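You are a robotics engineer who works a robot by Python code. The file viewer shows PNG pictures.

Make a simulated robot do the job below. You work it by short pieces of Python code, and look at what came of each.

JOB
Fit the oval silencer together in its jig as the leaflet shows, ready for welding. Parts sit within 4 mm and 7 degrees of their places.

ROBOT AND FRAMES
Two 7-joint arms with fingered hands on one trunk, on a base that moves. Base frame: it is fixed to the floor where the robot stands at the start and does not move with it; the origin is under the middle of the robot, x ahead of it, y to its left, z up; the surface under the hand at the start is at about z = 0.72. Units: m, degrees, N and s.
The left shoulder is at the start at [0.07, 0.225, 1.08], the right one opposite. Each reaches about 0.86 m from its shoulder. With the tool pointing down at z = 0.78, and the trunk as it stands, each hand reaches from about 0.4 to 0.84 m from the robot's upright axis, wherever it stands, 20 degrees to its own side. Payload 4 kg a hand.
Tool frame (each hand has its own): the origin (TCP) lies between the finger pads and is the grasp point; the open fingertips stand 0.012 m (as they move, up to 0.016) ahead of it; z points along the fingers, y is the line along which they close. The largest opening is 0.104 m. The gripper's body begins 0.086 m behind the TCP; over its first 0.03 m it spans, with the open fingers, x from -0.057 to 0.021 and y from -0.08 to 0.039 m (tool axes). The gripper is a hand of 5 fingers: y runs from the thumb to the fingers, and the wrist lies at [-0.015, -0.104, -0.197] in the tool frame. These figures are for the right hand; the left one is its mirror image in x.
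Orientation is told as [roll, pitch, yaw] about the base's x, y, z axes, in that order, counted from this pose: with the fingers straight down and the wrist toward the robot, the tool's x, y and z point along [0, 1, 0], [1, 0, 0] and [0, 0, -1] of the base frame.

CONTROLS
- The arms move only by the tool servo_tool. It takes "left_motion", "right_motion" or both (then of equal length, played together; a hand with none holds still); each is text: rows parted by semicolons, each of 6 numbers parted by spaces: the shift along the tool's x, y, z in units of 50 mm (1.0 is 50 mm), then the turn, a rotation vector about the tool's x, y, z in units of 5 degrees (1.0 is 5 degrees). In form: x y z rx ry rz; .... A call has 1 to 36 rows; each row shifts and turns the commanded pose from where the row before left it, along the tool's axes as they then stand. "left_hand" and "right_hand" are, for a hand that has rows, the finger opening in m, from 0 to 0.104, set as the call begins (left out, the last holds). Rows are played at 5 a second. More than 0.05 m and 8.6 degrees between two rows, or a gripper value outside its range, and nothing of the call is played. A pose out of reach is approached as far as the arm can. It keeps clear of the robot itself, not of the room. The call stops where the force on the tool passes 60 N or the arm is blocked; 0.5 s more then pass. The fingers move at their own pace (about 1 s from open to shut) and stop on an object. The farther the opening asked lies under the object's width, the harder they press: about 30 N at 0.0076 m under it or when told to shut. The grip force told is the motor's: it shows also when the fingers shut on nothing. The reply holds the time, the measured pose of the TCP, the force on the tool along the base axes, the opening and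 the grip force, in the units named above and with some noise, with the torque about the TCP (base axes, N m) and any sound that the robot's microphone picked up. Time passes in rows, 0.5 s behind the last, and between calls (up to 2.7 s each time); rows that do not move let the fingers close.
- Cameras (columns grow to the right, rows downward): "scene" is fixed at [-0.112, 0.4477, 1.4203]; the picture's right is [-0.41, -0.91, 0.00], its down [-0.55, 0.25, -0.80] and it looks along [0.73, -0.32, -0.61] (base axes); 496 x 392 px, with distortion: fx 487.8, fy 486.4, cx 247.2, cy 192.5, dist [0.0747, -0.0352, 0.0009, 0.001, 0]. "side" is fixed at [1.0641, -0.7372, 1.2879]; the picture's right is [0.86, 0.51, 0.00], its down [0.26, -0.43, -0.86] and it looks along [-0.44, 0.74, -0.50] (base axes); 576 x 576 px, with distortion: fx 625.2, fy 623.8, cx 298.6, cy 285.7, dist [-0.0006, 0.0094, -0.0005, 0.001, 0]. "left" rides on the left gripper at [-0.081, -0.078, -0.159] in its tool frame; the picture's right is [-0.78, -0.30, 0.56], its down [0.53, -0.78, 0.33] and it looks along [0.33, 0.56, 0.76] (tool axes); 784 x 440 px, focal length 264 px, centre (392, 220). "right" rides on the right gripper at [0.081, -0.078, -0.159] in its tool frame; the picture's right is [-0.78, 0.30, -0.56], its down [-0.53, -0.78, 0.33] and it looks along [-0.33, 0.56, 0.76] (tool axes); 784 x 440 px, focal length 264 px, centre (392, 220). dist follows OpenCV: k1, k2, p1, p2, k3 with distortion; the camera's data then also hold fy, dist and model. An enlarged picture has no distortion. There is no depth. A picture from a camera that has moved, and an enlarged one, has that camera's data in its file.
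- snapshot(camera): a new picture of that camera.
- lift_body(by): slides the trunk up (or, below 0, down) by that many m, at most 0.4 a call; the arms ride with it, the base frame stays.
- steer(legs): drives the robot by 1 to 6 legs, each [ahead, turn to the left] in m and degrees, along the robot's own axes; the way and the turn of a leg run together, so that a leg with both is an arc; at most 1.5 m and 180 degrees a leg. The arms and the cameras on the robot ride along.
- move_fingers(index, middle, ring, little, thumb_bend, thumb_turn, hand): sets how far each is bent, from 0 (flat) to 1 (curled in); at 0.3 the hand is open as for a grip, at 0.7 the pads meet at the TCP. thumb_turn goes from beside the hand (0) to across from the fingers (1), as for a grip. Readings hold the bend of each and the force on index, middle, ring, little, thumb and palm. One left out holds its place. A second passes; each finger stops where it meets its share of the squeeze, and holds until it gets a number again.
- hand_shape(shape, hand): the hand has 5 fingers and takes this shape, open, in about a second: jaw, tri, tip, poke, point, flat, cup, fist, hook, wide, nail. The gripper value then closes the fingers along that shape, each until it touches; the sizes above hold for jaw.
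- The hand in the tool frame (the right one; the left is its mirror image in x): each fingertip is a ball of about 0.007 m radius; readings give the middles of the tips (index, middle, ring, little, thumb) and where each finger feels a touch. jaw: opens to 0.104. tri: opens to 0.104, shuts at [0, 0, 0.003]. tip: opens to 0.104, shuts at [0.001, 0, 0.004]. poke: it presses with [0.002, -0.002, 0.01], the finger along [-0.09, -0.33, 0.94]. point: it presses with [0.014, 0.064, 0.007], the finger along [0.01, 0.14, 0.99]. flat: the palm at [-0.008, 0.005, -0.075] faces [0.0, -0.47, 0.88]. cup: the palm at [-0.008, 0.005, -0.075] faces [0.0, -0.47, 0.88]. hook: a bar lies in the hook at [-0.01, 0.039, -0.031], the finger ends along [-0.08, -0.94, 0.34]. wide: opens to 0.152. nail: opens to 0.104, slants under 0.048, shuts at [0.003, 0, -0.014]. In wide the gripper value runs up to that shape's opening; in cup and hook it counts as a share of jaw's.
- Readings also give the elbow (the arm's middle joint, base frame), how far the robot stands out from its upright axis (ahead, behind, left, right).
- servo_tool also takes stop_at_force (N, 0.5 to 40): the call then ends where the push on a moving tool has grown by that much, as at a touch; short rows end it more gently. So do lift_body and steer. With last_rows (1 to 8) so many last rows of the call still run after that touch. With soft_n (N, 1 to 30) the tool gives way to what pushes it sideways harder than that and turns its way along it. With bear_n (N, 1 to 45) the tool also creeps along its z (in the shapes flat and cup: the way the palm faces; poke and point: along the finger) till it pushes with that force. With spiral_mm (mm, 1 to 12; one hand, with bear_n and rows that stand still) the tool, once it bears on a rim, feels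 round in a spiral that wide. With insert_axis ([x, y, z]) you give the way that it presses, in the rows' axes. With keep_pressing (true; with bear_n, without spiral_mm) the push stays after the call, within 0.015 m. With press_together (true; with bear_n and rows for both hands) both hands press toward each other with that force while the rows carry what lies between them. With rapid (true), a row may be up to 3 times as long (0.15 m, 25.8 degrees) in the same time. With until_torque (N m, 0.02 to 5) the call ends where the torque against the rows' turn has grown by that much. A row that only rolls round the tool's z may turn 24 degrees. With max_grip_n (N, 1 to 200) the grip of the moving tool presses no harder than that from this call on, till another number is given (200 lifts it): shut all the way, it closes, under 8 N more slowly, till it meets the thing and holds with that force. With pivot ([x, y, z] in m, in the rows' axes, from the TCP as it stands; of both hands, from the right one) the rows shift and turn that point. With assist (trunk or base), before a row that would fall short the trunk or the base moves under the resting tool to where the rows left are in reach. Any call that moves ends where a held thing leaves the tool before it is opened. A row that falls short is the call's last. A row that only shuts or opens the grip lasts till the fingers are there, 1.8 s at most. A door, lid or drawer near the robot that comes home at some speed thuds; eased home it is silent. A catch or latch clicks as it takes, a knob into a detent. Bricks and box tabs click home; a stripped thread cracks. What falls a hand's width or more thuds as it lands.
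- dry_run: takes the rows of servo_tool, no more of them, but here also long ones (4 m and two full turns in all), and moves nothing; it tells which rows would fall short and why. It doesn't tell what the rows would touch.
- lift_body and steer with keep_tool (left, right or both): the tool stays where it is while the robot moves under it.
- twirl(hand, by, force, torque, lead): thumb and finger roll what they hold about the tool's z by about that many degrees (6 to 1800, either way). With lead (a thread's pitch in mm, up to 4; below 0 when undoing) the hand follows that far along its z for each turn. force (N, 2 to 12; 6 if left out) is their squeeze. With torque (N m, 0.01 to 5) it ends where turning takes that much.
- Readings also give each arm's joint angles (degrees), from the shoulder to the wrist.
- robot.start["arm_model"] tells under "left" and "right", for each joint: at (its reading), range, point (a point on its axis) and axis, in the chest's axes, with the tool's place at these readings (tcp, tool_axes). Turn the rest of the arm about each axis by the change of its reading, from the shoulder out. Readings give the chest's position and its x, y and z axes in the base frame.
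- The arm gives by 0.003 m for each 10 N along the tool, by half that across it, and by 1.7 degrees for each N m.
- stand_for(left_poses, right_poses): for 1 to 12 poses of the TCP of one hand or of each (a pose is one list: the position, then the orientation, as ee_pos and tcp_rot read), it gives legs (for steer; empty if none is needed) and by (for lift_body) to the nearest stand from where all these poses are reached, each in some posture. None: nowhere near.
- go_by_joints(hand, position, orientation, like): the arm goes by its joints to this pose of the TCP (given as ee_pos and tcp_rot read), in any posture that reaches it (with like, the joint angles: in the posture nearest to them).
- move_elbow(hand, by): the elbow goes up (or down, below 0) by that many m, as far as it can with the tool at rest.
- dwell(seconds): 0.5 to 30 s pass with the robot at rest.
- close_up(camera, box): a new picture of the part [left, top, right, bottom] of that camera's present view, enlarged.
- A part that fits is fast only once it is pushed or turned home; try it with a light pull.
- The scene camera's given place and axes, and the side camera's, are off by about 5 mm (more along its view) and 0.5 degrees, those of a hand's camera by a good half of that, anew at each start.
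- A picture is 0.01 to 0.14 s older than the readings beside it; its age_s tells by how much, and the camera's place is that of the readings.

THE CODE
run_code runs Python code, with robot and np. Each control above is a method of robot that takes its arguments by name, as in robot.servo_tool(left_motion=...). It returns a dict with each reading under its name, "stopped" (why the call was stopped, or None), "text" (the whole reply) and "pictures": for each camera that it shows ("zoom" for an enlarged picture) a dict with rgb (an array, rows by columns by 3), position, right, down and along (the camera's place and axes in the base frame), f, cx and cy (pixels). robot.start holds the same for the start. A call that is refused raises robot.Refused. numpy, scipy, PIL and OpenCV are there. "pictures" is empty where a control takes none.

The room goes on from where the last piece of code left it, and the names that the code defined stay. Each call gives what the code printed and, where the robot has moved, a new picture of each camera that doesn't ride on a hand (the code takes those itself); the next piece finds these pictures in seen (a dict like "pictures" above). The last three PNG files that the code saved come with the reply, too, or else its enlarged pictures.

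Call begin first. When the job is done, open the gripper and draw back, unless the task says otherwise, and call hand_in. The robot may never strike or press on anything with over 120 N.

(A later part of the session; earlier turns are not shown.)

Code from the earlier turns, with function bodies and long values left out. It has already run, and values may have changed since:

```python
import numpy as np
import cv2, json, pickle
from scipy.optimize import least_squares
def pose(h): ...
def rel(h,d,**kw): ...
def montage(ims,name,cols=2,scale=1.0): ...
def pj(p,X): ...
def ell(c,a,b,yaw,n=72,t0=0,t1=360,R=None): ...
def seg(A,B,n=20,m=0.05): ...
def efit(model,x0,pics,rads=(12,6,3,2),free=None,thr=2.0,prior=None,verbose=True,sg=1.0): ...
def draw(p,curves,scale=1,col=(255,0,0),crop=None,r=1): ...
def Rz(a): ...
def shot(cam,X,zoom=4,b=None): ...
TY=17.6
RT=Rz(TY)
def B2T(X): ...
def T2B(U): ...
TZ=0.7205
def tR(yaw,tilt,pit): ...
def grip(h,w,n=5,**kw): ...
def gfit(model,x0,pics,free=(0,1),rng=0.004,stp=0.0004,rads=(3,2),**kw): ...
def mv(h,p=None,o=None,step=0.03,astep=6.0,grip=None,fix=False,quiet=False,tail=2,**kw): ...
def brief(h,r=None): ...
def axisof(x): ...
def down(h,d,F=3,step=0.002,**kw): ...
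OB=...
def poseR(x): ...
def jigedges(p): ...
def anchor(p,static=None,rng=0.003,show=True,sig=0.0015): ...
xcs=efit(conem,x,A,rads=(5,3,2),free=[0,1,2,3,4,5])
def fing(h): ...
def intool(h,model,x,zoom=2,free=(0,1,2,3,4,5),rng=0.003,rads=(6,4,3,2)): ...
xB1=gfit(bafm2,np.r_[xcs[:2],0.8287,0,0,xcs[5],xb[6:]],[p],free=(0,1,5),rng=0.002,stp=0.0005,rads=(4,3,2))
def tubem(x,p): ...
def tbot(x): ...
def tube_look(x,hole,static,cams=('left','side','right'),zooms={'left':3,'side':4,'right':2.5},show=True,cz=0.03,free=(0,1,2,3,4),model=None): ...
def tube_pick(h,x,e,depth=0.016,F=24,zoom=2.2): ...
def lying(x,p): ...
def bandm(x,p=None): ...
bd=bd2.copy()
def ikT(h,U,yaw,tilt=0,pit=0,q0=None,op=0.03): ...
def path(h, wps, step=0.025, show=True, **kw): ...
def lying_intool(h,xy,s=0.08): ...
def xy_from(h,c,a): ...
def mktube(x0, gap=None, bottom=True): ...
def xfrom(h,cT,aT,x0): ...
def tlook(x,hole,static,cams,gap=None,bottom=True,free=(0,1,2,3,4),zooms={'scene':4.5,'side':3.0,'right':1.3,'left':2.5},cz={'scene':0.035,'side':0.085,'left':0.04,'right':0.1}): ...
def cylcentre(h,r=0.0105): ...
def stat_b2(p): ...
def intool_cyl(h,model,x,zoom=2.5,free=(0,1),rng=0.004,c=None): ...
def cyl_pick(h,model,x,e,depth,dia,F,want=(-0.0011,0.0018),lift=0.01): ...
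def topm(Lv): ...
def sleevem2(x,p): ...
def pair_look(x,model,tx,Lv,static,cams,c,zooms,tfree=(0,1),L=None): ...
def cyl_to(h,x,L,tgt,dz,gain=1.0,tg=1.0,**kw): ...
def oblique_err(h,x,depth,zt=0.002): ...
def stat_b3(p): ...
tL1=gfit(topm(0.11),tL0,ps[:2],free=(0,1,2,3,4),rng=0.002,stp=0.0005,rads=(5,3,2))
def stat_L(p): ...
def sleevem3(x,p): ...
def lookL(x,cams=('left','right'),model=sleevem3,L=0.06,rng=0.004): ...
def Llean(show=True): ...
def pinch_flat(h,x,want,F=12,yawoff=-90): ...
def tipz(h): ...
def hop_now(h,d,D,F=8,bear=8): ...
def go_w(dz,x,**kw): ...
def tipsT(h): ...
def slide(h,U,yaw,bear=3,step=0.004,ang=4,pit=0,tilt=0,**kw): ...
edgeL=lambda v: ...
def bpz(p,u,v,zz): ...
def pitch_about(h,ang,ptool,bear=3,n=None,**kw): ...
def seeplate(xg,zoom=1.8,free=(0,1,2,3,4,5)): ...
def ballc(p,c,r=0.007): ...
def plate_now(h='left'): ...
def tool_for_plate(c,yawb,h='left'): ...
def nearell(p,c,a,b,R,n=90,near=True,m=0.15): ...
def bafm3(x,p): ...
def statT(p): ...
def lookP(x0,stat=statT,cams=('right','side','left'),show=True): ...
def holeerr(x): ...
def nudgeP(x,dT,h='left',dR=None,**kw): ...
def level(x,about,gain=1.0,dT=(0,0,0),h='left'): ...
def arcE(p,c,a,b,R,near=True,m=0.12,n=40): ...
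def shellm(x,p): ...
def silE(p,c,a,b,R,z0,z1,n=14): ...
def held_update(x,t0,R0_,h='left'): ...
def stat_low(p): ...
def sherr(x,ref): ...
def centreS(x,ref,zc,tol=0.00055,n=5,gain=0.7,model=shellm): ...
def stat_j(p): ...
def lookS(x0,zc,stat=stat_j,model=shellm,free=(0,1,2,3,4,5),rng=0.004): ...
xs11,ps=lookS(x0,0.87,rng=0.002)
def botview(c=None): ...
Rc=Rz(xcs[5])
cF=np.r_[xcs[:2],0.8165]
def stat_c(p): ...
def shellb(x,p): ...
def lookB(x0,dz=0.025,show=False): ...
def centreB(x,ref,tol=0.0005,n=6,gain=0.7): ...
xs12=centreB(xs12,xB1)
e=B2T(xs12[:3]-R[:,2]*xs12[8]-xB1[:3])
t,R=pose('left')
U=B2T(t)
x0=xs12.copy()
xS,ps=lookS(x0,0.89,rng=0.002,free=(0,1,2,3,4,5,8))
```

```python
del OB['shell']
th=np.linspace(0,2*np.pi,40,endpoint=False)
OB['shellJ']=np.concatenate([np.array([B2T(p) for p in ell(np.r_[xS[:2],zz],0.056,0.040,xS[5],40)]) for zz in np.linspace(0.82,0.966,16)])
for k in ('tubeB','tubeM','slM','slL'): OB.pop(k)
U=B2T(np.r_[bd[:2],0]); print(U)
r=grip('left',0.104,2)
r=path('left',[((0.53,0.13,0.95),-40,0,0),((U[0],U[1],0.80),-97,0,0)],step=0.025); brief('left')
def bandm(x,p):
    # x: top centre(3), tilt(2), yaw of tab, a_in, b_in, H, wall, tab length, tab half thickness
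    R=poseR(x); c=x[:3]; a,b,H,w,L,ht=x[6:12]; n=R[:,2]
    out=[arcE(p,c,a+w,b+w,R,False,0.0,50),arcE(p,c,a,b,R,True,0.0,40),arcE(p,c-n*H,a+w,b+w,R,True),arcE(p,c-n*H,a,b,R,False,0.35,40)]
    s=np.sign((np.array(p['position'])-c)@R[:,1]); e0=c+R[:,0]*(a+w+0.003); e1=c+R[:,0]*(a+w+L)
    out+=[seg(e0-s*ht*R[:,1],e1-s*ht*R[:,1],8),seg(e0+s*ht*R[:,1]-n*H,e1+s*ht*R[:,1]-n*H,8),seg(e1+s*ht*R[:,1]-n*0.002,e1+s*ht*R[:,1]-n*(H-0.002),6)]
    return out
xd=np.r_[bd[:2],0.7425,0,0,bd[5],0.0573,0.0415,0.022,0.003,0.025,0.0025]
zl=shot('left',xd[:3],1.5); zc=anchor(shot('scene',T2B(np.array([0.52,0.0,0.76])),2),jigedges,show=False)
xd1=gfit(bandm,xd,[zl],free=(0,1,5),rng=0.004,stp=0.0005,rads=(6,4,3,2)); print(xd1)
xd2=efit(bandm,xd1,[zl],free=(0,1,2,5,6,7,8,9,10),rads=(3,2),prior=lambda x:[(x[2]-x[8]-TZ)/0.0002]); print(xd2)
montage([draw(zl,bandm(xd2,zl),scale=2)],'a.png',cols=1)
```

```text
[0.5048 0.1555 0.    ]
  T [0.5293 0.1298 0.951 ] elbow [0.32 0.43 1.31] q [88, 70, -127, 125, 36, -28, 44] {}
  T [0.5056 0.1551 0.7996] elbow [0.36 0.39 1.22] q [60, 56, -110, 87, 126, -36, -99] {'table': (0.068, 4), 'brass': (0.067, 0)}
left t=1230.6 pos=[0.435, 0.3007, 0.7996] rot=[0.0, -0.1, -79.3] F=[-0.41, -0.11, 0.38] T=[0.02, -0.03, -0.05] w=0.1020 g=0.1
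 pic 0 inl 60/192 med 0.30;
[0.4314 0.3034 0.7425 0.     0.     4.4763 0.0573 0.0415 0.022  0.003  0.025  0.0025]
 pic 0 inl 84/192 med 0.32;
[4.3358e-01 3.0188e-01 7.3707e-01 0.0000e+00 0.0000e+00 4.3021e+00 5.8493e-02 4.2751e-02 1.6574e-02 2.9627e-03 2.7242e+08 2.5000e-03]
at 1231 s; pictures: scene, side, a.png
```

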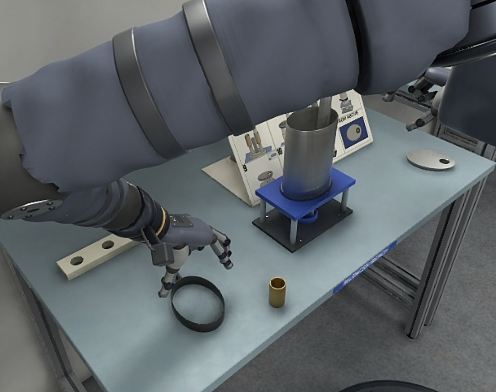

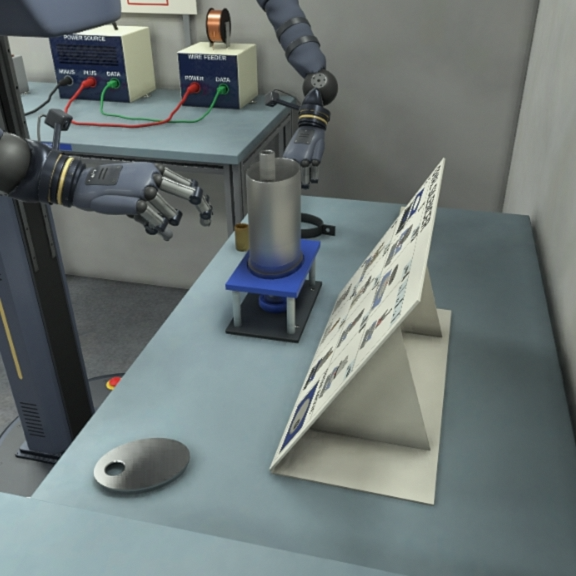

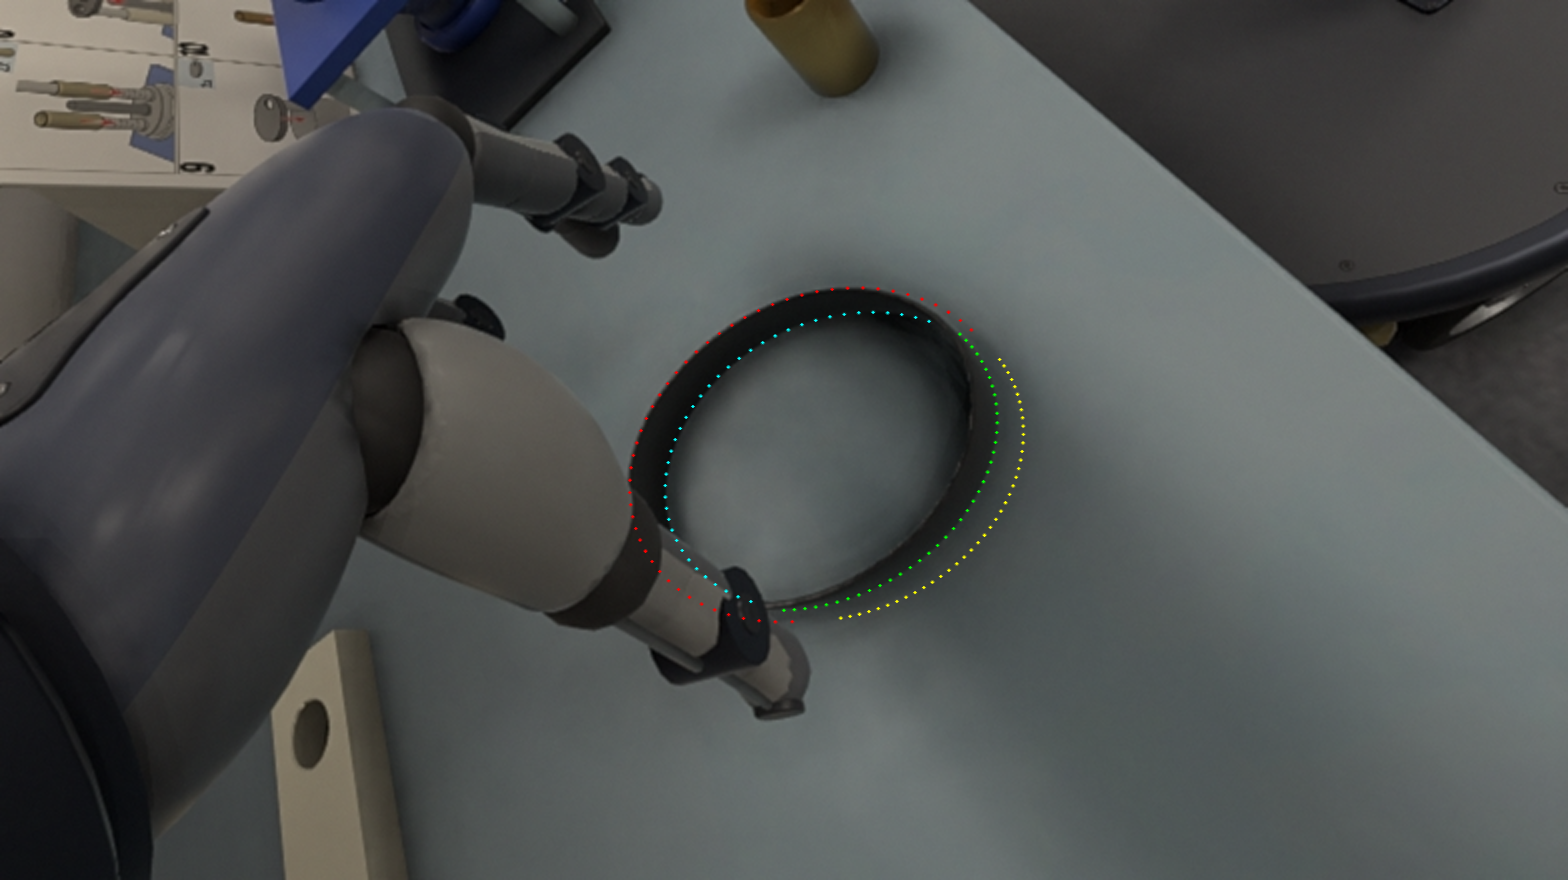

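```python
def bandm(x,p,tab=True):
    R=poseR(x); c=x[:3]; a,b,H,w,L,ht=x[6:12]; n=R[:,2]
    # outline edges of the dark ring; curves run anticlockwise seen from above
    out=[arcE(p,c,a+w,b+w,R,False,0.0,50),arcE(p,c-n*H,a+w,b+w,R,True),arcE(p,c,a,b,R,True,0.3,40),arcE(p,c-n*H,a,b,R,False,0.45,40)]
    return out
def darkfit(x0,pics,free,model=bandm,prior=None,thr=None):
    # signed distance to the dark mask's boundary, ring body inside
    from scipy import ndimage as ni
    SD=[]
    for p in pics:
        g=cv2.GaussianBlur(p['rgb'].astype(np.float32).mean(2),(0,0),0.7)
        m=g<(thr or 68); sd=ni.distance_transform_edt(~m)-ni.distance_transform_edt(m); sd=sd-0.5*np.sign(sd); SD.append(sd)
    x=np.array(x0,float); free=list(free)
    def f(z):
        xx=x.copy(); xx[free]=z; o=[]
        for p,sd in zip(pics,SD):
            for C in model(xx,p):
                uv=pj(p,C); o.append(ni.map_coordinates(sd,[uv[:,1],uv[:,0]],order=1,mode='nearest'))
        if prior: o.append(np.array(prior(xx)))
        return np.concatenate(o)
    for fs in (3,1): x[free]=least_squares(f,x[free],loss='cauchy',f_scale=fs,x_scale=[0.001 if i not in (3,4,5) else 1 for i in free],diff_step=None).x
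    r_=f(x[free]); print(' inl',(abs(r_)<1).sum(),len(r_)); return x
xd=np.r_[bd[:2],0.7425,0,0,bd[5],0.0573,0.0415,0.022,0.002,0.025,0.0025]
zc=anchor(shot('scene',T2B(np.array([0.52,0.03,0.76])),2.2),jigedges,show=False)
montage([draw(zl,bandm(xd,zl),scale=1.3),draw(zc,bandm(xd,zc),scale=1.45)],'a.png',cols=2)
```

```text
at 1231 s; pictures: none, as the robot has not moved
```

View /tmp/a.png

```text
The path /tmp/a.png does not exist. Please provide a valid path.
```

```python
xd1=darkfit(xd,[zl],(0,1,5),thr=60); print(xd1)
xd2=darkfit(xd1,[zl],(0,1,2,5,6,7,8,9),prior=lambda x:[(x[2]-x[8]-TZ)/0.0002],thr=60); print(xd2)
montage([draw(zl,bandm(xd,zl)),draw(zl,bandm(xd2,zl)),draw(zc,bandm(xd2,zc))],'a.png',cols=2)
```

```text
inl 56 170
[ 0.4341  0.303   0.7425  0.      0.     10.022   0.0573  0.0415  0.022   0.002   0.025   0.0025]
 inl 85 171
[0.4375 0.3018 0.7333 0.     0.     9.0009 0.0487 0.0345 0.0128 0.0131 0.025  0.0025]
at 1231 s; pictures: a.png
```

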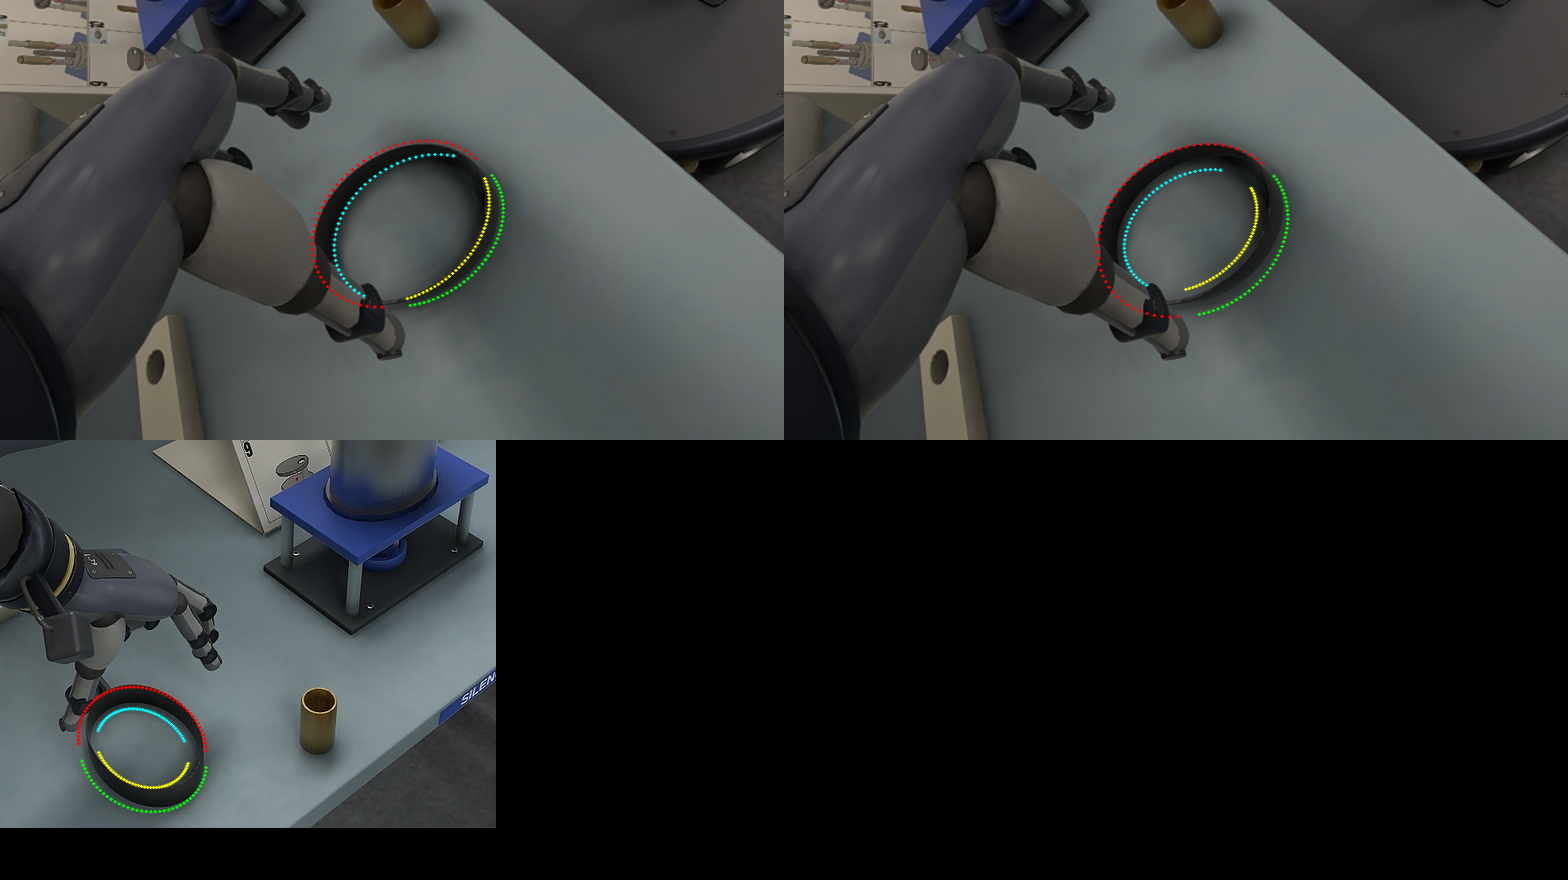

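```python
def sgn_out(p,C,c):
    uv=pj(p,C); tg=np.gradient(uv,axis=0); nr=np.c_[tg[:,1],-tg[:,0]]; return 1 if ((uv-pj(p,c)[0])*nr).sum()>0 else -1
def bandm(x,p):
    R=poseR(x); c=x[:3]; a,b,H,w,L,ht=x[6:12]; n=R[:,2]
    o=[(arcE(p,c,a+w,b+w,R,False,0.0,50),c,1),(arcE(p,c-n*H,a+w,b+w,R,True),c-n*H,1),(arcE(p,c,a,b,R,True,0.3,40),c,-1),(arcE(p,c-n*H,a,b,R,False,0.45,40),c-n*H,-1)]
    return [(C,s*sgn_out(p,C,cc)) for C,cc,s in o]
xd1=efit(bandm,xd,[zl],free=(0,1,5),rads=(8,5,3)); print(xd1)
xd2=efit(bandm,xd1,[zl],free=(0,1,2,5,6,7,8,9),rads=(6,4,3,2),prior=lambda x:[(x[2]-x[8]-TZ)/0.0002]); print(xd2)
xd3=efit(bandm,xd2,[zc],free=(0,1,2,5,6,7,8,9),rads=(6,4,3,2),prior=lambda x:[(x[2]-x[8]-TZ)/0.0002]); print(xd3)
montage([draw(zl,bandm(xd2,zl),scale=1.2),draw(zc,bandm(xd3,zc),scale=1.35)],'a.png',cols=2)
```

```text
pic 0 inl 51/170 med 0.78;
[ 0.4363  0.3013  0.7425  0.      0.     12.2972  0.0573  0.0415  0.022   0.002   0.025   0.0025]
 pic 0 inl 118/170 med 0.14;
[ 0.4355  0.3004  0.7401  0.      0.     10.1597  0.0567  0.0408  0.0196  0.0016  0.025   0.0025]
 pic 0 inl 150/170 med 0.08;
[ 0.4361  0.2998  0.7416  0.      0.     11.2069  0.0567  0.0409  0.0211  0.0012  0.025   0.0025]
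at 1231 s; pictures: a.png
```

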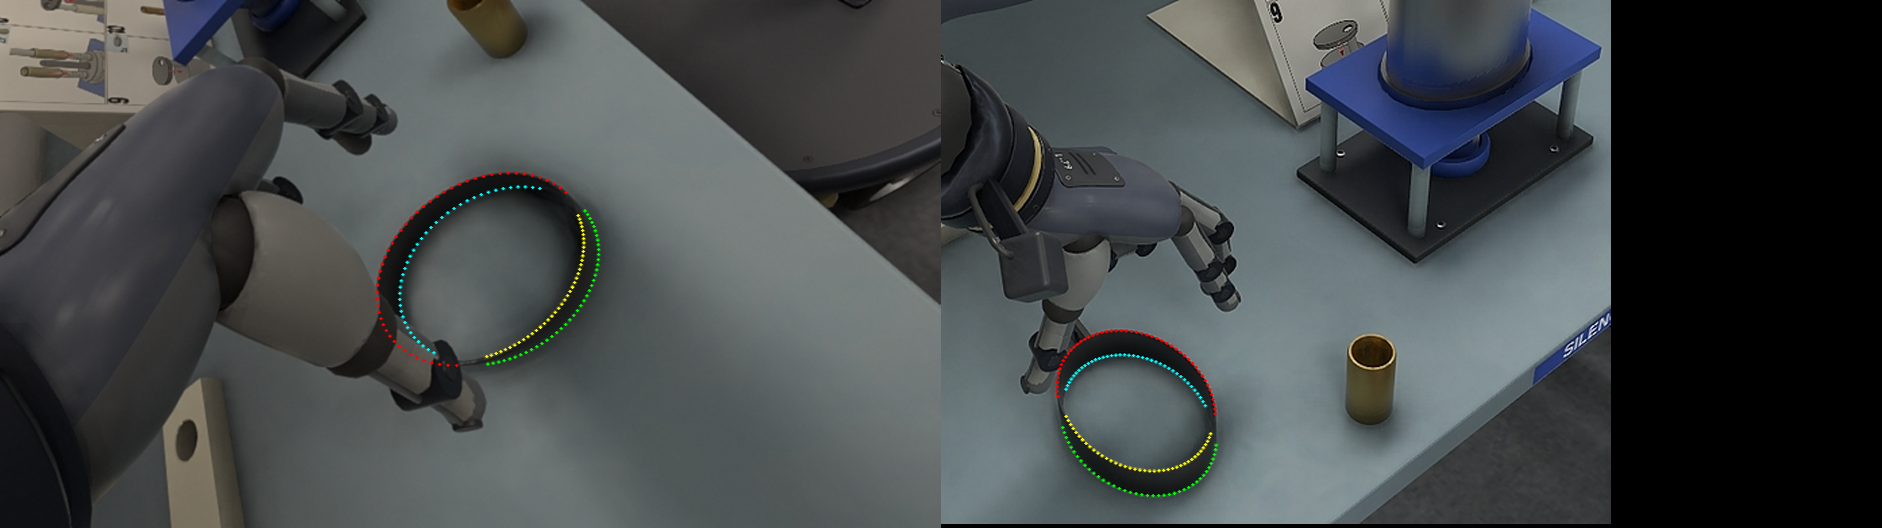

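```python
xd=xd2.copy(); xd[2]=0.741; xd[6:10]=[0.0568,0.0409,0.0205,0.0015]; xd[5]=10.5; xd[:2]=[0.4357,0.3002]
U=B2T(xd[:3]); yd=xd[5]-TY-90
r=path('left',[((U[0]+0.001,U[1],0.76),yd,1.5,0),((U[0]+0.001,U[1],0.7365),yd,1.5,0)],step=0.006); brief('left'); tipsT('left')
xq,e,z=intool('left',bandm,xd,zoom=1.5,free=(0,1,5),rng=0.003)
r=grip('left',0.090,4); r=grip('left',0.083,4,max_grip_n=6); brief('left'); fing('left')
r=grip('left',0.0,5,max_grip_n=10); brief('left'); fing('left')
t0,R0_=pose('left')
r=rel('left',[0,0,0.008],step=0.003,quiet=True); brief('left'); fing('left')
xq=held_update(xq,t0,R0_)
xq,e,z=intool('left',bandm,xq,zoom=1.5,free=(0,1,2,3,4,5),rng=0.003)
montage([draw(z,bandm(xq,z),scale=1.2)],'a.png',cols=1)
```

```text
T [0.5059 0.1537 0.7591] elbow [0.36 0.37 1.19] q [53, 52, -106, 79, 128, -35, -106] {'table': (0.027, 0), 'brass': (0.061, 0)}
  T [0.5075 0.1539 0.736 ] elbow [0.36 0.36 1.18] q [50, 49, -105, 74, 132, -34, -111] {'table': (0.002, 4), 'brass': (0.061, 7)}
left t=1234.0 pos=[0.4372, 0.3001, 0.736] rot=[1.7, -0.2, -79.4] F=[0.34, 0.01, 0.4] T=[-0.04, -0.01, 0.0] w=0.1020 g=0.1
   tip heights [12.3 12.9 71.4 78.  15.3]
 pic 0 inl 84/170 med 0.14;
  in tool [-2.93  0.09 -5.09] axis [ 0.03   0.003 -1.   ] long [1.    0.003 0.03 ]
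left t=1236.9 pos=[0.4373, 0.2999, 0.7359] rot=[1.7, -0.1, -79.4] F=[0.04, -0.06, 0.12] T=[0.04, -0.01, -0.01] w=0.0847 g=5.8
  ff [2.9, 1.6, 0.0, 0.0, 4.1, 0.0] bend [0.38, 0.38, 1.0, 1.0, 0.37, 0.99] I[-8.9, 48.8, 4.2]/[-8.4, 42.8, 3.8] M[8.6, 48.4, 4.3]/[8.1, 43.6, 3.4] T[0.2, -46.3, 4.4]/[-0.9, -40.7, 0.1]
left t=1238.1 pos=[0.4373, 0.3, 0.7357] rot=[1.7, -0.2, -79.4] F=[0.07, 0.01, -0.11] T=[0.02, 0.02, -0.01] w=0.0827 g=10.1
  ff [4.7, 3.4, 0.0, 0.1, 8.2, 0.0] bend [0.38, 0.39, 1.0, 1.0, 0.38, 0.98] I[-9.2, 48.1, 4.1]/[-8.7, 42.9, 3.7] M[9.1, 48.2, 3.4]/[7.9, 43.3, 3.5] T[-0.5, -46.6, 4.0]/[-0.8, -40.3, 2.2]
left t=1239.5 pos=[0.4368, 0.3007, 0.745] rot=[1.7, -0.2, -79.4] F=[-0.24, 0.31, -1.06] T=[0.03, -0.03, 0.02] w=0.0805 g=9.6
  ff [4.7, 3.8, 0.0, 0.1, 8.5, 0.0] bend [0.38, 0.39, 1.0, 1.0, 0.4, 0.98] I[-9.2, 48.1, 4.1]/[-7.1, 43.4, 3.8] M[9.1, 48.2, 3.4]/[8.0, 42.8, 4.4] T[-1.4, -45.5, 3.0]/[-0.8, -41.2, 2.0]
 pic 0 inl 101/170 med 0.14;
  in tool [ 0.5   2.94 -2.91] axis [ 0.065  0.005 -0.998] long [ 0.998 -0.001  0.065]
at 1240 s; pictures: scene, side, a.png
```

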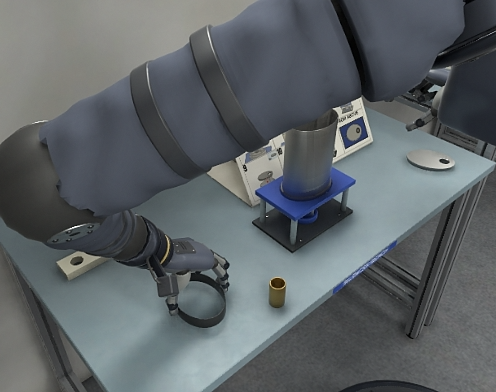

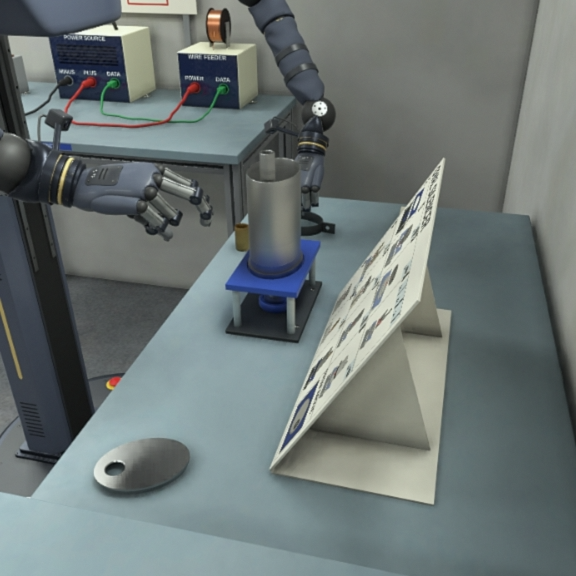

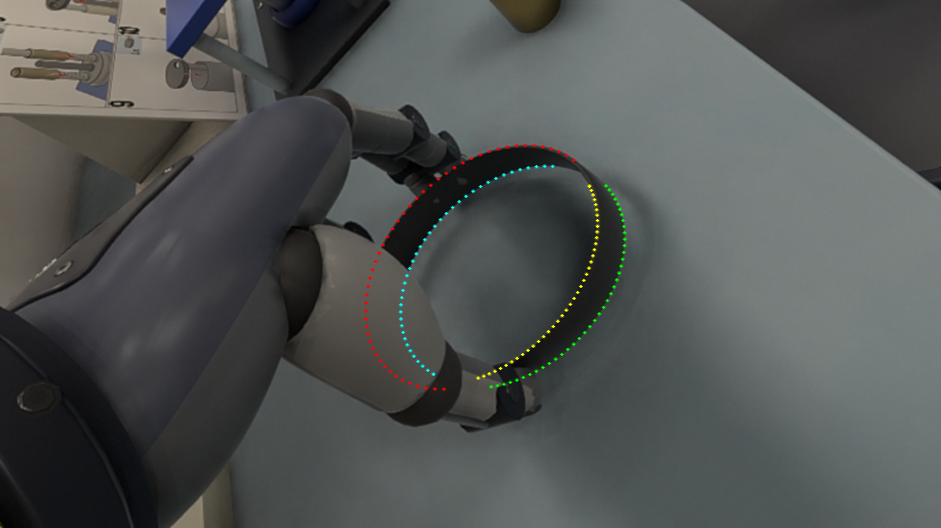

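```python
t0,R0_=pose('left')
r=path('left',[((0.52,0.15,0.752),yd,1.5,0),((0.56,0.13,0.752),-1.5,1.5,0)],step=0.015); brief('left'); fing('left')
xq=held_update(xq,t0,R0_)
xq,e,z=intool('left',bandm,xq,zoom=1.5,free=(0,1,2,3,4,5),rng=0.003)
r=down('left',0.018,F=1.5,step=0.002); fing('left')
r=grip('left',0.090,3); r=grip('left',0.102,3); brief('left')
t,R=pose('left'); U=B2T(t)
r=path('left',[(U+[0,0,0.03],R),((0.56,0.235,0.79),-1.5,-35,0)],step=0.015)
xq[2]=0.741; xq[3:5]=0
zl=shot('left',xq[:3]+T2B(np.array([0,0.03,0])),1.5)
xd=gfit(bandm,xq,[zl],free=(0,1,5),rng=0.004,stp=0.0005,rads=(6,4,3,2)); print(xd, B2T(xd[:3]), xd[5]-TY)
montage([draw(zl,bandm(xd,zl),scale=1.6)],'a.png',cols=1)
```

```text
T [0.5205 0.1491 0.751 ] elbow [0.37 0.36 1.18] q [52, 49, -106, 75, 131, -36, -107] {'table': (0.017, 0)}
  T [0.5583 0.1292 0.7516] elbow [0.18 0.26 1.02] q [-6, 24, -23, 95, 0, -47, 31] {'table': (0.02, 0)}
left t=1245.6 pos=[0.4931, 0.292, 0.7516] rot=[1.5, 0.1, 16.0] F=[-0.05, -0.28, -1.43] T=[-0.02, -0.02, 0.0] w=0.0813 g=10.1
  ff [5.1, 3.6, 0.1, 0.0, 8.4, 0.0] bend [0.39, 0.39, 1.0, 1.0, 0.39, 0.99] I[-7.9, 47.8, 4.0]/[-8.1, 42.7, 3.7] M[9.1, 48.2, 3.4]/[8.7, 42.8, 4.6] T[-0.2, -46.6, 3.2]/[0.5, -41.0, 3.2]
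 pic 0 inl 98/170 med 0.17;
  in tool [ 0.4   3.91 -6.08] axis [ 0.049  0.003 -0.999] long [ 0.999 -0.02   0.049]
left t=1248.1 pos=[0.4941, 0.2928, 0.7365] rot=[1.5, 0.0, 15.9] F=[0.4, 0.2, -1.7] T=[0.04, 0.0, 0.02] w=0.0818 g=10.1 STOPPED: stopped in row 9 (left hand): the force on the tool changed by as much as was asked; the commanded pose now lies on the row's line, as far along as the tool got | stopped in row 9 (left hand): the force on the tool changed by as much as was asked; the commanded pose now lies on the row's line, as far along as the tool got
  ff [5.0, 3.6, 0.0, 0.0, 8.6, 0.0] bend [0.39, 0.39, 1.0, 1.0, 0.39, 0.99] I[-7.9, 47.8, 4.0]/[-8.3, 42.8, 4.3] M[9.1, 48.2, 3.4]/[7.8, 43.2, 4.5] T[-0.2, -46.6, 3.2]/[-1.2, -41.8, 0.5]
left t=1255.4 pos=[0.4941, 0.2928, 0.7365] rot=[1.5, 0.0, 15.9] F=[0.04, -0.03, -0.03] T=[0.04, -0.04, -0.01] w=0.0973 g=0.0
  T [0.5589 0.1291 0.7655] elbow [0.17 0.26 1.02] q [-7, 25, -23, 98, 1, -49, 30] {'table': (0.034, 0)}
  T [0.5601 0.2364 0.7911] elbow [0.19 0.37 1.1 ] q [-4, 49, -23, 77, 109, -30, -29] {'table': (0.055, 1)}
 pic 0 inl 100/170 med 0.25;
[  0.4964   0.2914   0.741    0.       0.     105.7832   0.0568   0.0409   0.0205   0.0015   0.025    0.0025] [0.5613 0.1277 0.741 ] 88.1832282479076
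at 1258 s; pictures: scene, side, a.png
```

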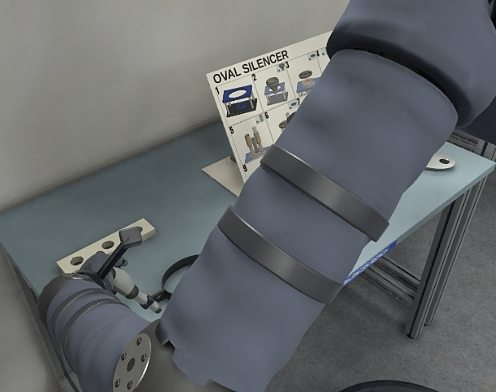

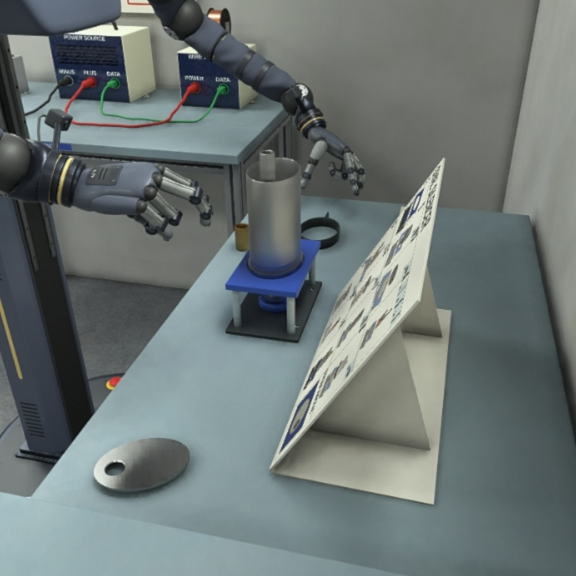

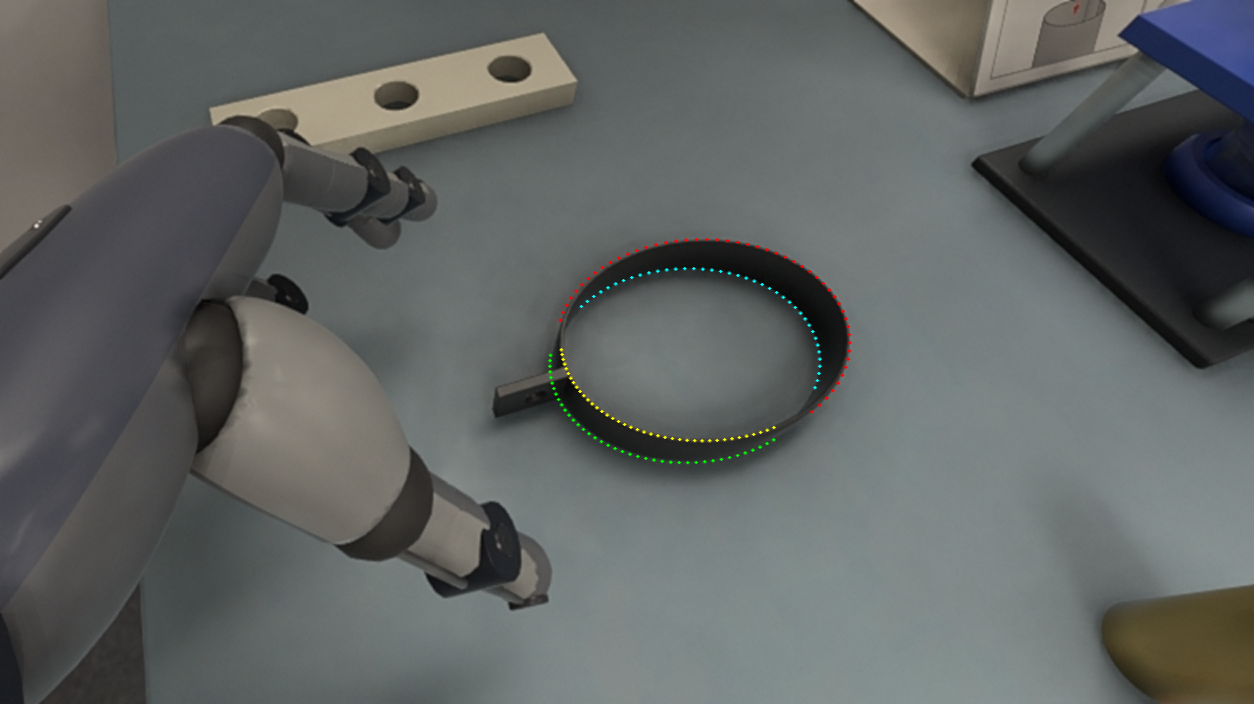

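```python
z8=shot('left',xd[:3]+poseR(xd)[:,0]*0.07-[0,0,0.01],7)
Rb=poseR(xd)
def tabm(x,p):
    R=poseR(x); c=x[:3]; a,b,H,w,L,ht=x[6:12]; n=R[:,2]; e0=c+R[:,0]*(a+w+0.002); e1=c+R[:,0]*(a+w+L); y=R[:,1]*ht
    s=np.sign((np.array(p['position'])-c)@R[:,1])
    return [seg(e0-s*y,e1-s*y,10),seg(e0+s*y,e1+s*y,10),seg(e0+s*y-n*H,e1+s*y-n*H,10),seg(e1+s*y,e1+s*y-n*H,8)]
montage([draw(z8,tabm(xd,z8)+bandm(xd,z8),scale=1.5)],'a.png',cols=1)
for px in [(496,390),(497,386)]: print(((bpz(zl,px[0]/1.6,px[1]/1.6,0.741)-xd[:3])@Rb*1000).round(1))
print(((bpz(zl,493/1.6,416/1.6,TZ)-xd[:3])@Rb*1000).round(1))
r=grip('left',0.024,5); fing('left')
```

```text
[84.6 -0.7  0. ]
[83.7 -2.1  0. ]
[ 85.2   1.5 -20.5]
  ff [0.0, 0.0, 0.1, 0.0, 0.0, 0.0] bend [0.61, 0.61, 0.95, 0.96, 0.62, 1.0] I[-9.2, 19.2, 4.2]/None M[9.5, 19.3, 3.5]/None T[-0.4, -19.4, 3.2]/None
at 1261 s; pictures: scene, side, a.png
```

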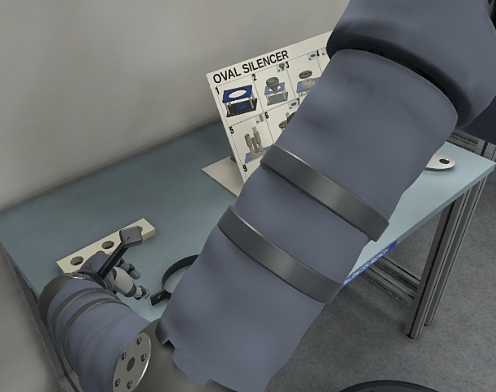

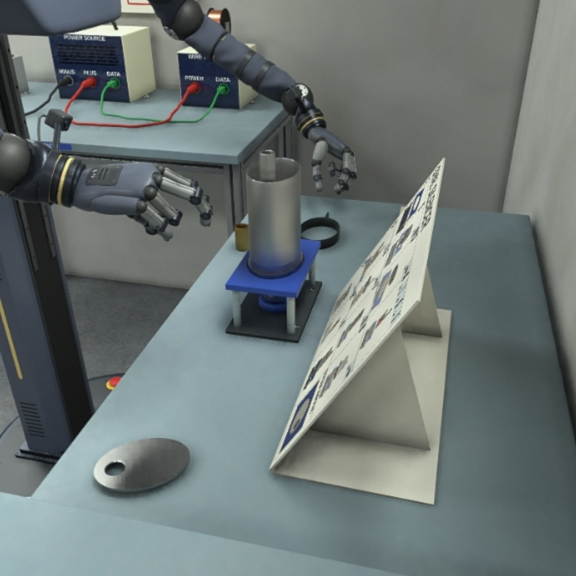

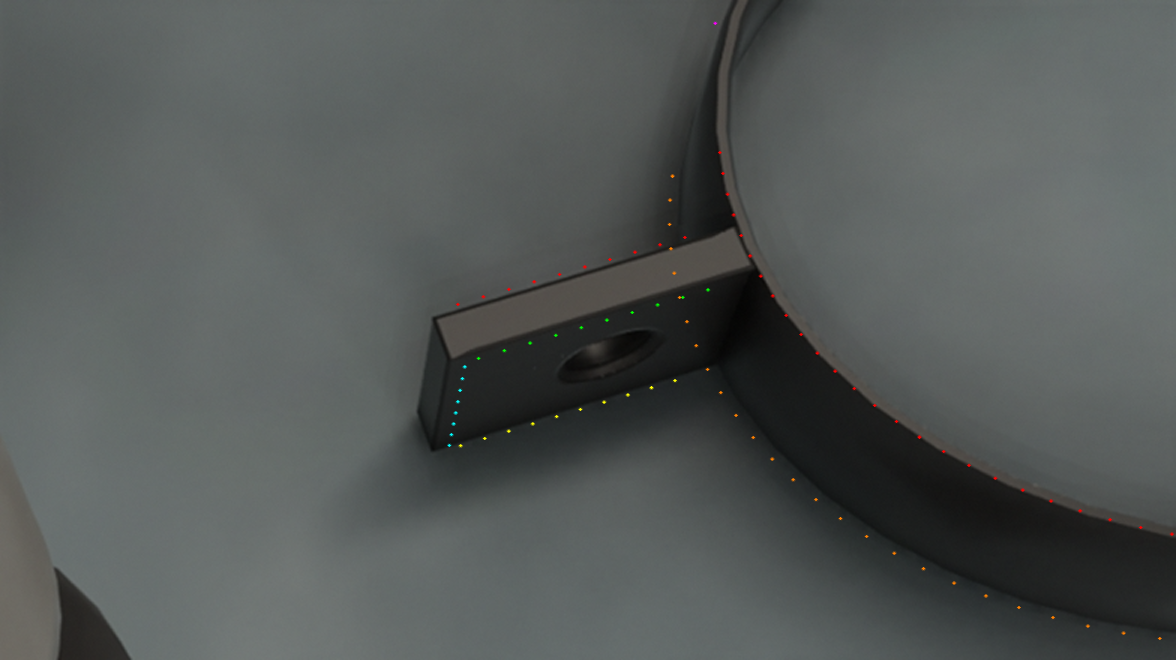

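```python
xd[10]=0.0265; xd[11]=0.002
Rb=poseR(xd); yb=xd[5]-TY-90
Rt=RT@tR(yb,-25,0)
pm=np.r_[xd[:2],TZ+0.0140]+Rb[:,0]*0.0735
pt=pm-Rt@np.array([0,0,0.0037])
r=path('left',[(B2T(pt)+[0,0.004,0.02],Rt)],step=0.008)
def band_full(x,p): return bandm(x,p)+tabm(x,p)[:2]
xq,e,z=intool('left',bandm,xd,zoom=1.5,free=(0,1,5),rng=0.003); print(xq[:6]-xd[:6])
Rb=poseR(xq); pm=np.r_[xq[:2],TZ+0.0140]+Rb[:,0]*0.0735; pt=pm-Rt@np.array([0,0,0.0037])
r=mv('left',pt+[0,0,0.004],Rt,step=0.003,quiet=True)
r=down('left',0.004,F=2,step=0.001); fing('left'); W=tipsT('left')
xq,e,z=intool('left',bandm,xq,zoom=1.5,free=(0,1,5),rng=0.003); Rb=poseR(xq)
print(((W-xq[:3])@Rb*1000).round(1)[[0,1,4]])
z8=shot('left',pm,4)
montage([draw(z,bandm(xq,z)),z8],'a.png',cols=2)
```

```text
T [0.5635 0.2066 0.7569] elbow [0.22 0.37 1.11] q [3, 50, -39, 80, 82, -16, -4] {'table': (0.022, 1)}
 pic 0 inl 102/170 med 0.41;
  in tool [-65.76   1.02  48.67] axis [-0.427  0.002 -0.904] long [ 0.904 -0.031 -0.427]
[ 0.0012 -0.001   0.      0.      0.      1.7898]
left t=1265.7 pos=[0.4765, 0.3598, 0.7386] rot=[-24.6, 0.1, 15.9] F=[-0.3, -0.7, 0.9] T=[0.02, 0.01, -0.01] w=0.0224 g=0.1
  ff [0.0, 0.1, 0.0, 0.1, 0.1, 0.1] bend [0.61, 0.61, 0.95, 0.96, 0.62, 1.0] I[-9.2, 19.2, 4.2]/None M[9.5, 19.3, 3.5]/None T[-0.4, -19.4, 3.2]/None
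   tip heights [18.1 10.9 58.9 59.1 15.4]
 pic 0 inl 105/170 med 0.25;
  in tool [-65.43   1.01  27.31] axis [-0.416 -0.002 -0.909] long [ 0.909 -0.02  -0.416]
[[ 60.4 -19.4  -2.4]
 [ 77.7 -19.9  -9.6]
 [ 69.6  19.   -5.1]]
at 1266 s; pictures: scene, side, a.png
```

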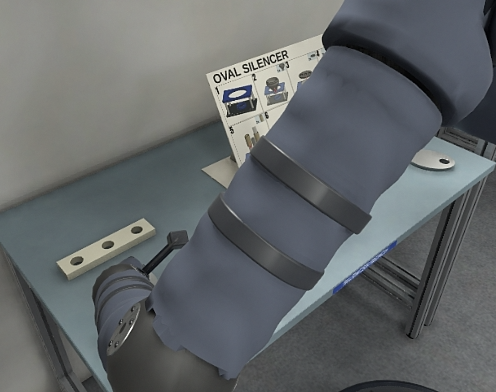

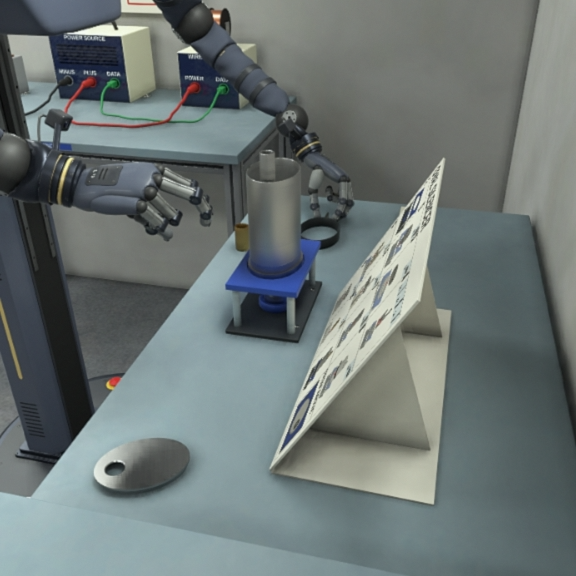

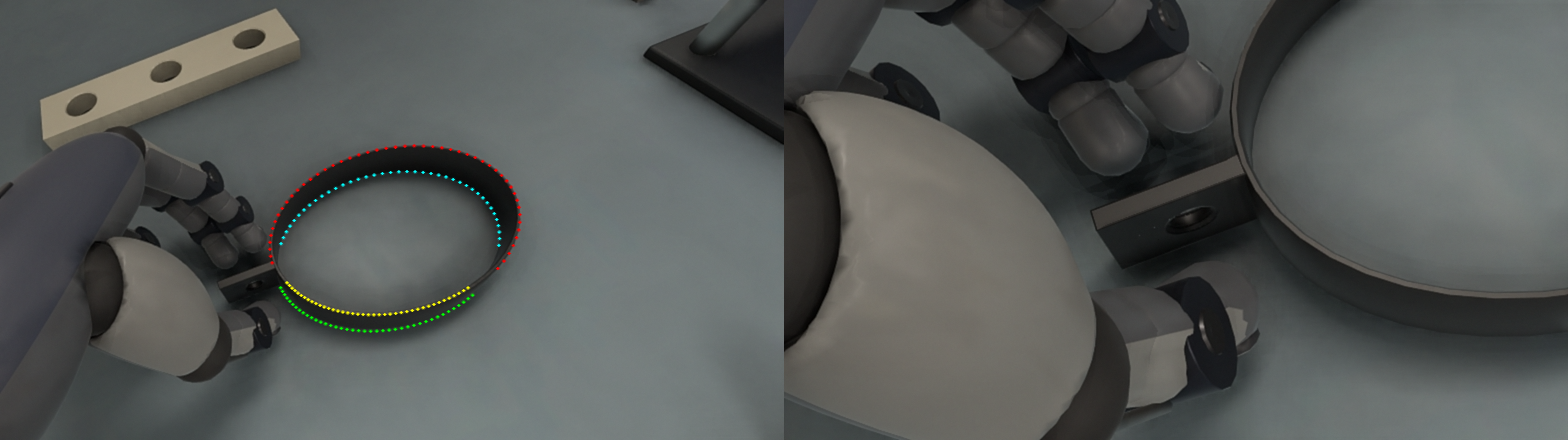

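```python
x_,r=nudgeP(xq,[0,0.0032,-0.0015],step=0.001); W=tipsT('left')
xq,e,z=intool('left',bandm,xq,zoom=1.5,free=(0,1,5),rng=0.003); Rb=poseR(xq); print(((W-xq[:3])@Rb*1000).round(1)[[0,1,4]])
r=grip('left',0.010,4); fing('left')
r=grip('left',0.0,6,max_grip_n=200); brief('left'); fing('left'); W=tipsT('left')
xq,e,z1=intool('left',bandm,xq,zoom=1.5,free=(0,1,2,3,4,5),rng=0.003); Rb=poseR(xq); print(((W-xq[:3])@Rb*1000).round(1)[[0,1,4]])
t0,R0_=pose('left')
r=rel('left',[0,0,0.02],step=0.004,quiet=True); brief('left'); fing('left')
x0=held_update(xq,t0,R0_)
xq2,e,z2=intool('left',bandm,x0,zoom=1.5,free=(0,1,2,3,4,5),rng=0.004,rads=(8,5,3,2)); print(np.degrees(B2T(axisof(xq2))[:2]),xq2[5]-TY)
montage([draw(z1,bandm(xq,z1)),draw(z2,bandm(xq2,z2)),shot('side',xq2[:3],7)],'a.png',cols=2)
```

```text
tip heights [17.2 10.1 58.  58.2 14.5]
 pic 0 inl 108/170 med 0.33;
  in tool [-72.25   1.01  29.45] axis [-0.416  0.    -0.909] long [ 0.909 -0.026 -0.416]
[[ 67.3 -19.9  -3.3]
 [ 84.6 -20.5 -10.4]
 [ 76.8  18.4  -6. ]]
  ff [0.1, 0.1, 0.1, 0.0, 0.0, 0.0] bend [0.66, 0.66, 0.95, 0.96, 0.66, 1.0] I[-9.2, 11.4, 3.7]/None M[8.6, 12.2, 4.4]/None T[0.1, -13.1, 2.8]/None
left t=1269.9 pos=[0.474, 0.3647, 0.7375] rot=[-24.6, 0.0, 15.9] F=[0.18, 0.12, 0.16] T=[0.01, -0.03, 0.05] w=0.0000 g=29.9
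  ff [13.4, 13.9, 0.1, 0.1, 27.2, 0.0] bend [0.7, 0.7, 1.0, 1.0, 0.7, 1.0] I[-9.7, 6.2, 3.8]/[-8.6, 1.9, 2.8] M[7.6, 6.5, 3.4]/[7.6, 2.3, 2.6] T[0.0, -5.6, 2.2]/[0.1, -1.8, 2.5]
   tip heights [17.6 10.7 64.4 64.9 15. ]
 pic 0 inl 140/170 med 0.28;
  in tool [-71.71  -2.56  30.18] axis [-0.398 -0.016 -0.917] long [ 0.915  0.07  -0.398]
[[67.8 -4.  -0.6]
 [83.8 -3.1 -7.1]
 [76.5  8.5 -2.8]]
left t=1271.4 pos=[0.4741, 0.3663, 0.7555] rot=[-24.4, 0.0, 15.6] F=[0.03, -0.12, -0.98] T=[0.11, 0.01, 0.03] w=0.0000 g=29.8
  ff [12.6, 14.3, 0.0, 0.0, 27.1, 0.0] bend [0.7, 0.7, 1.0, 1.0, 0.7, 1.0] I[-9.7, 6.2, 3.8]/[-9.3, 2.6, 3.1] M[7.6, 6.5, 3.4]/[7.5, 1.7, 3.3] T[0.0, -5.6, 2.2]/[-0.5, -2.0, 1.7]
 pic 0 inl 147/170 med 0.25;
  in tool [-68.21  -2.35  36.72] axis [-0.48   0.028 -0.877] long [ 0.876  0.079 -0.477]
[ 1.4746 -4.3462] 83.55208845649534
at 1271 s; pictures: scene, side, a.png
```

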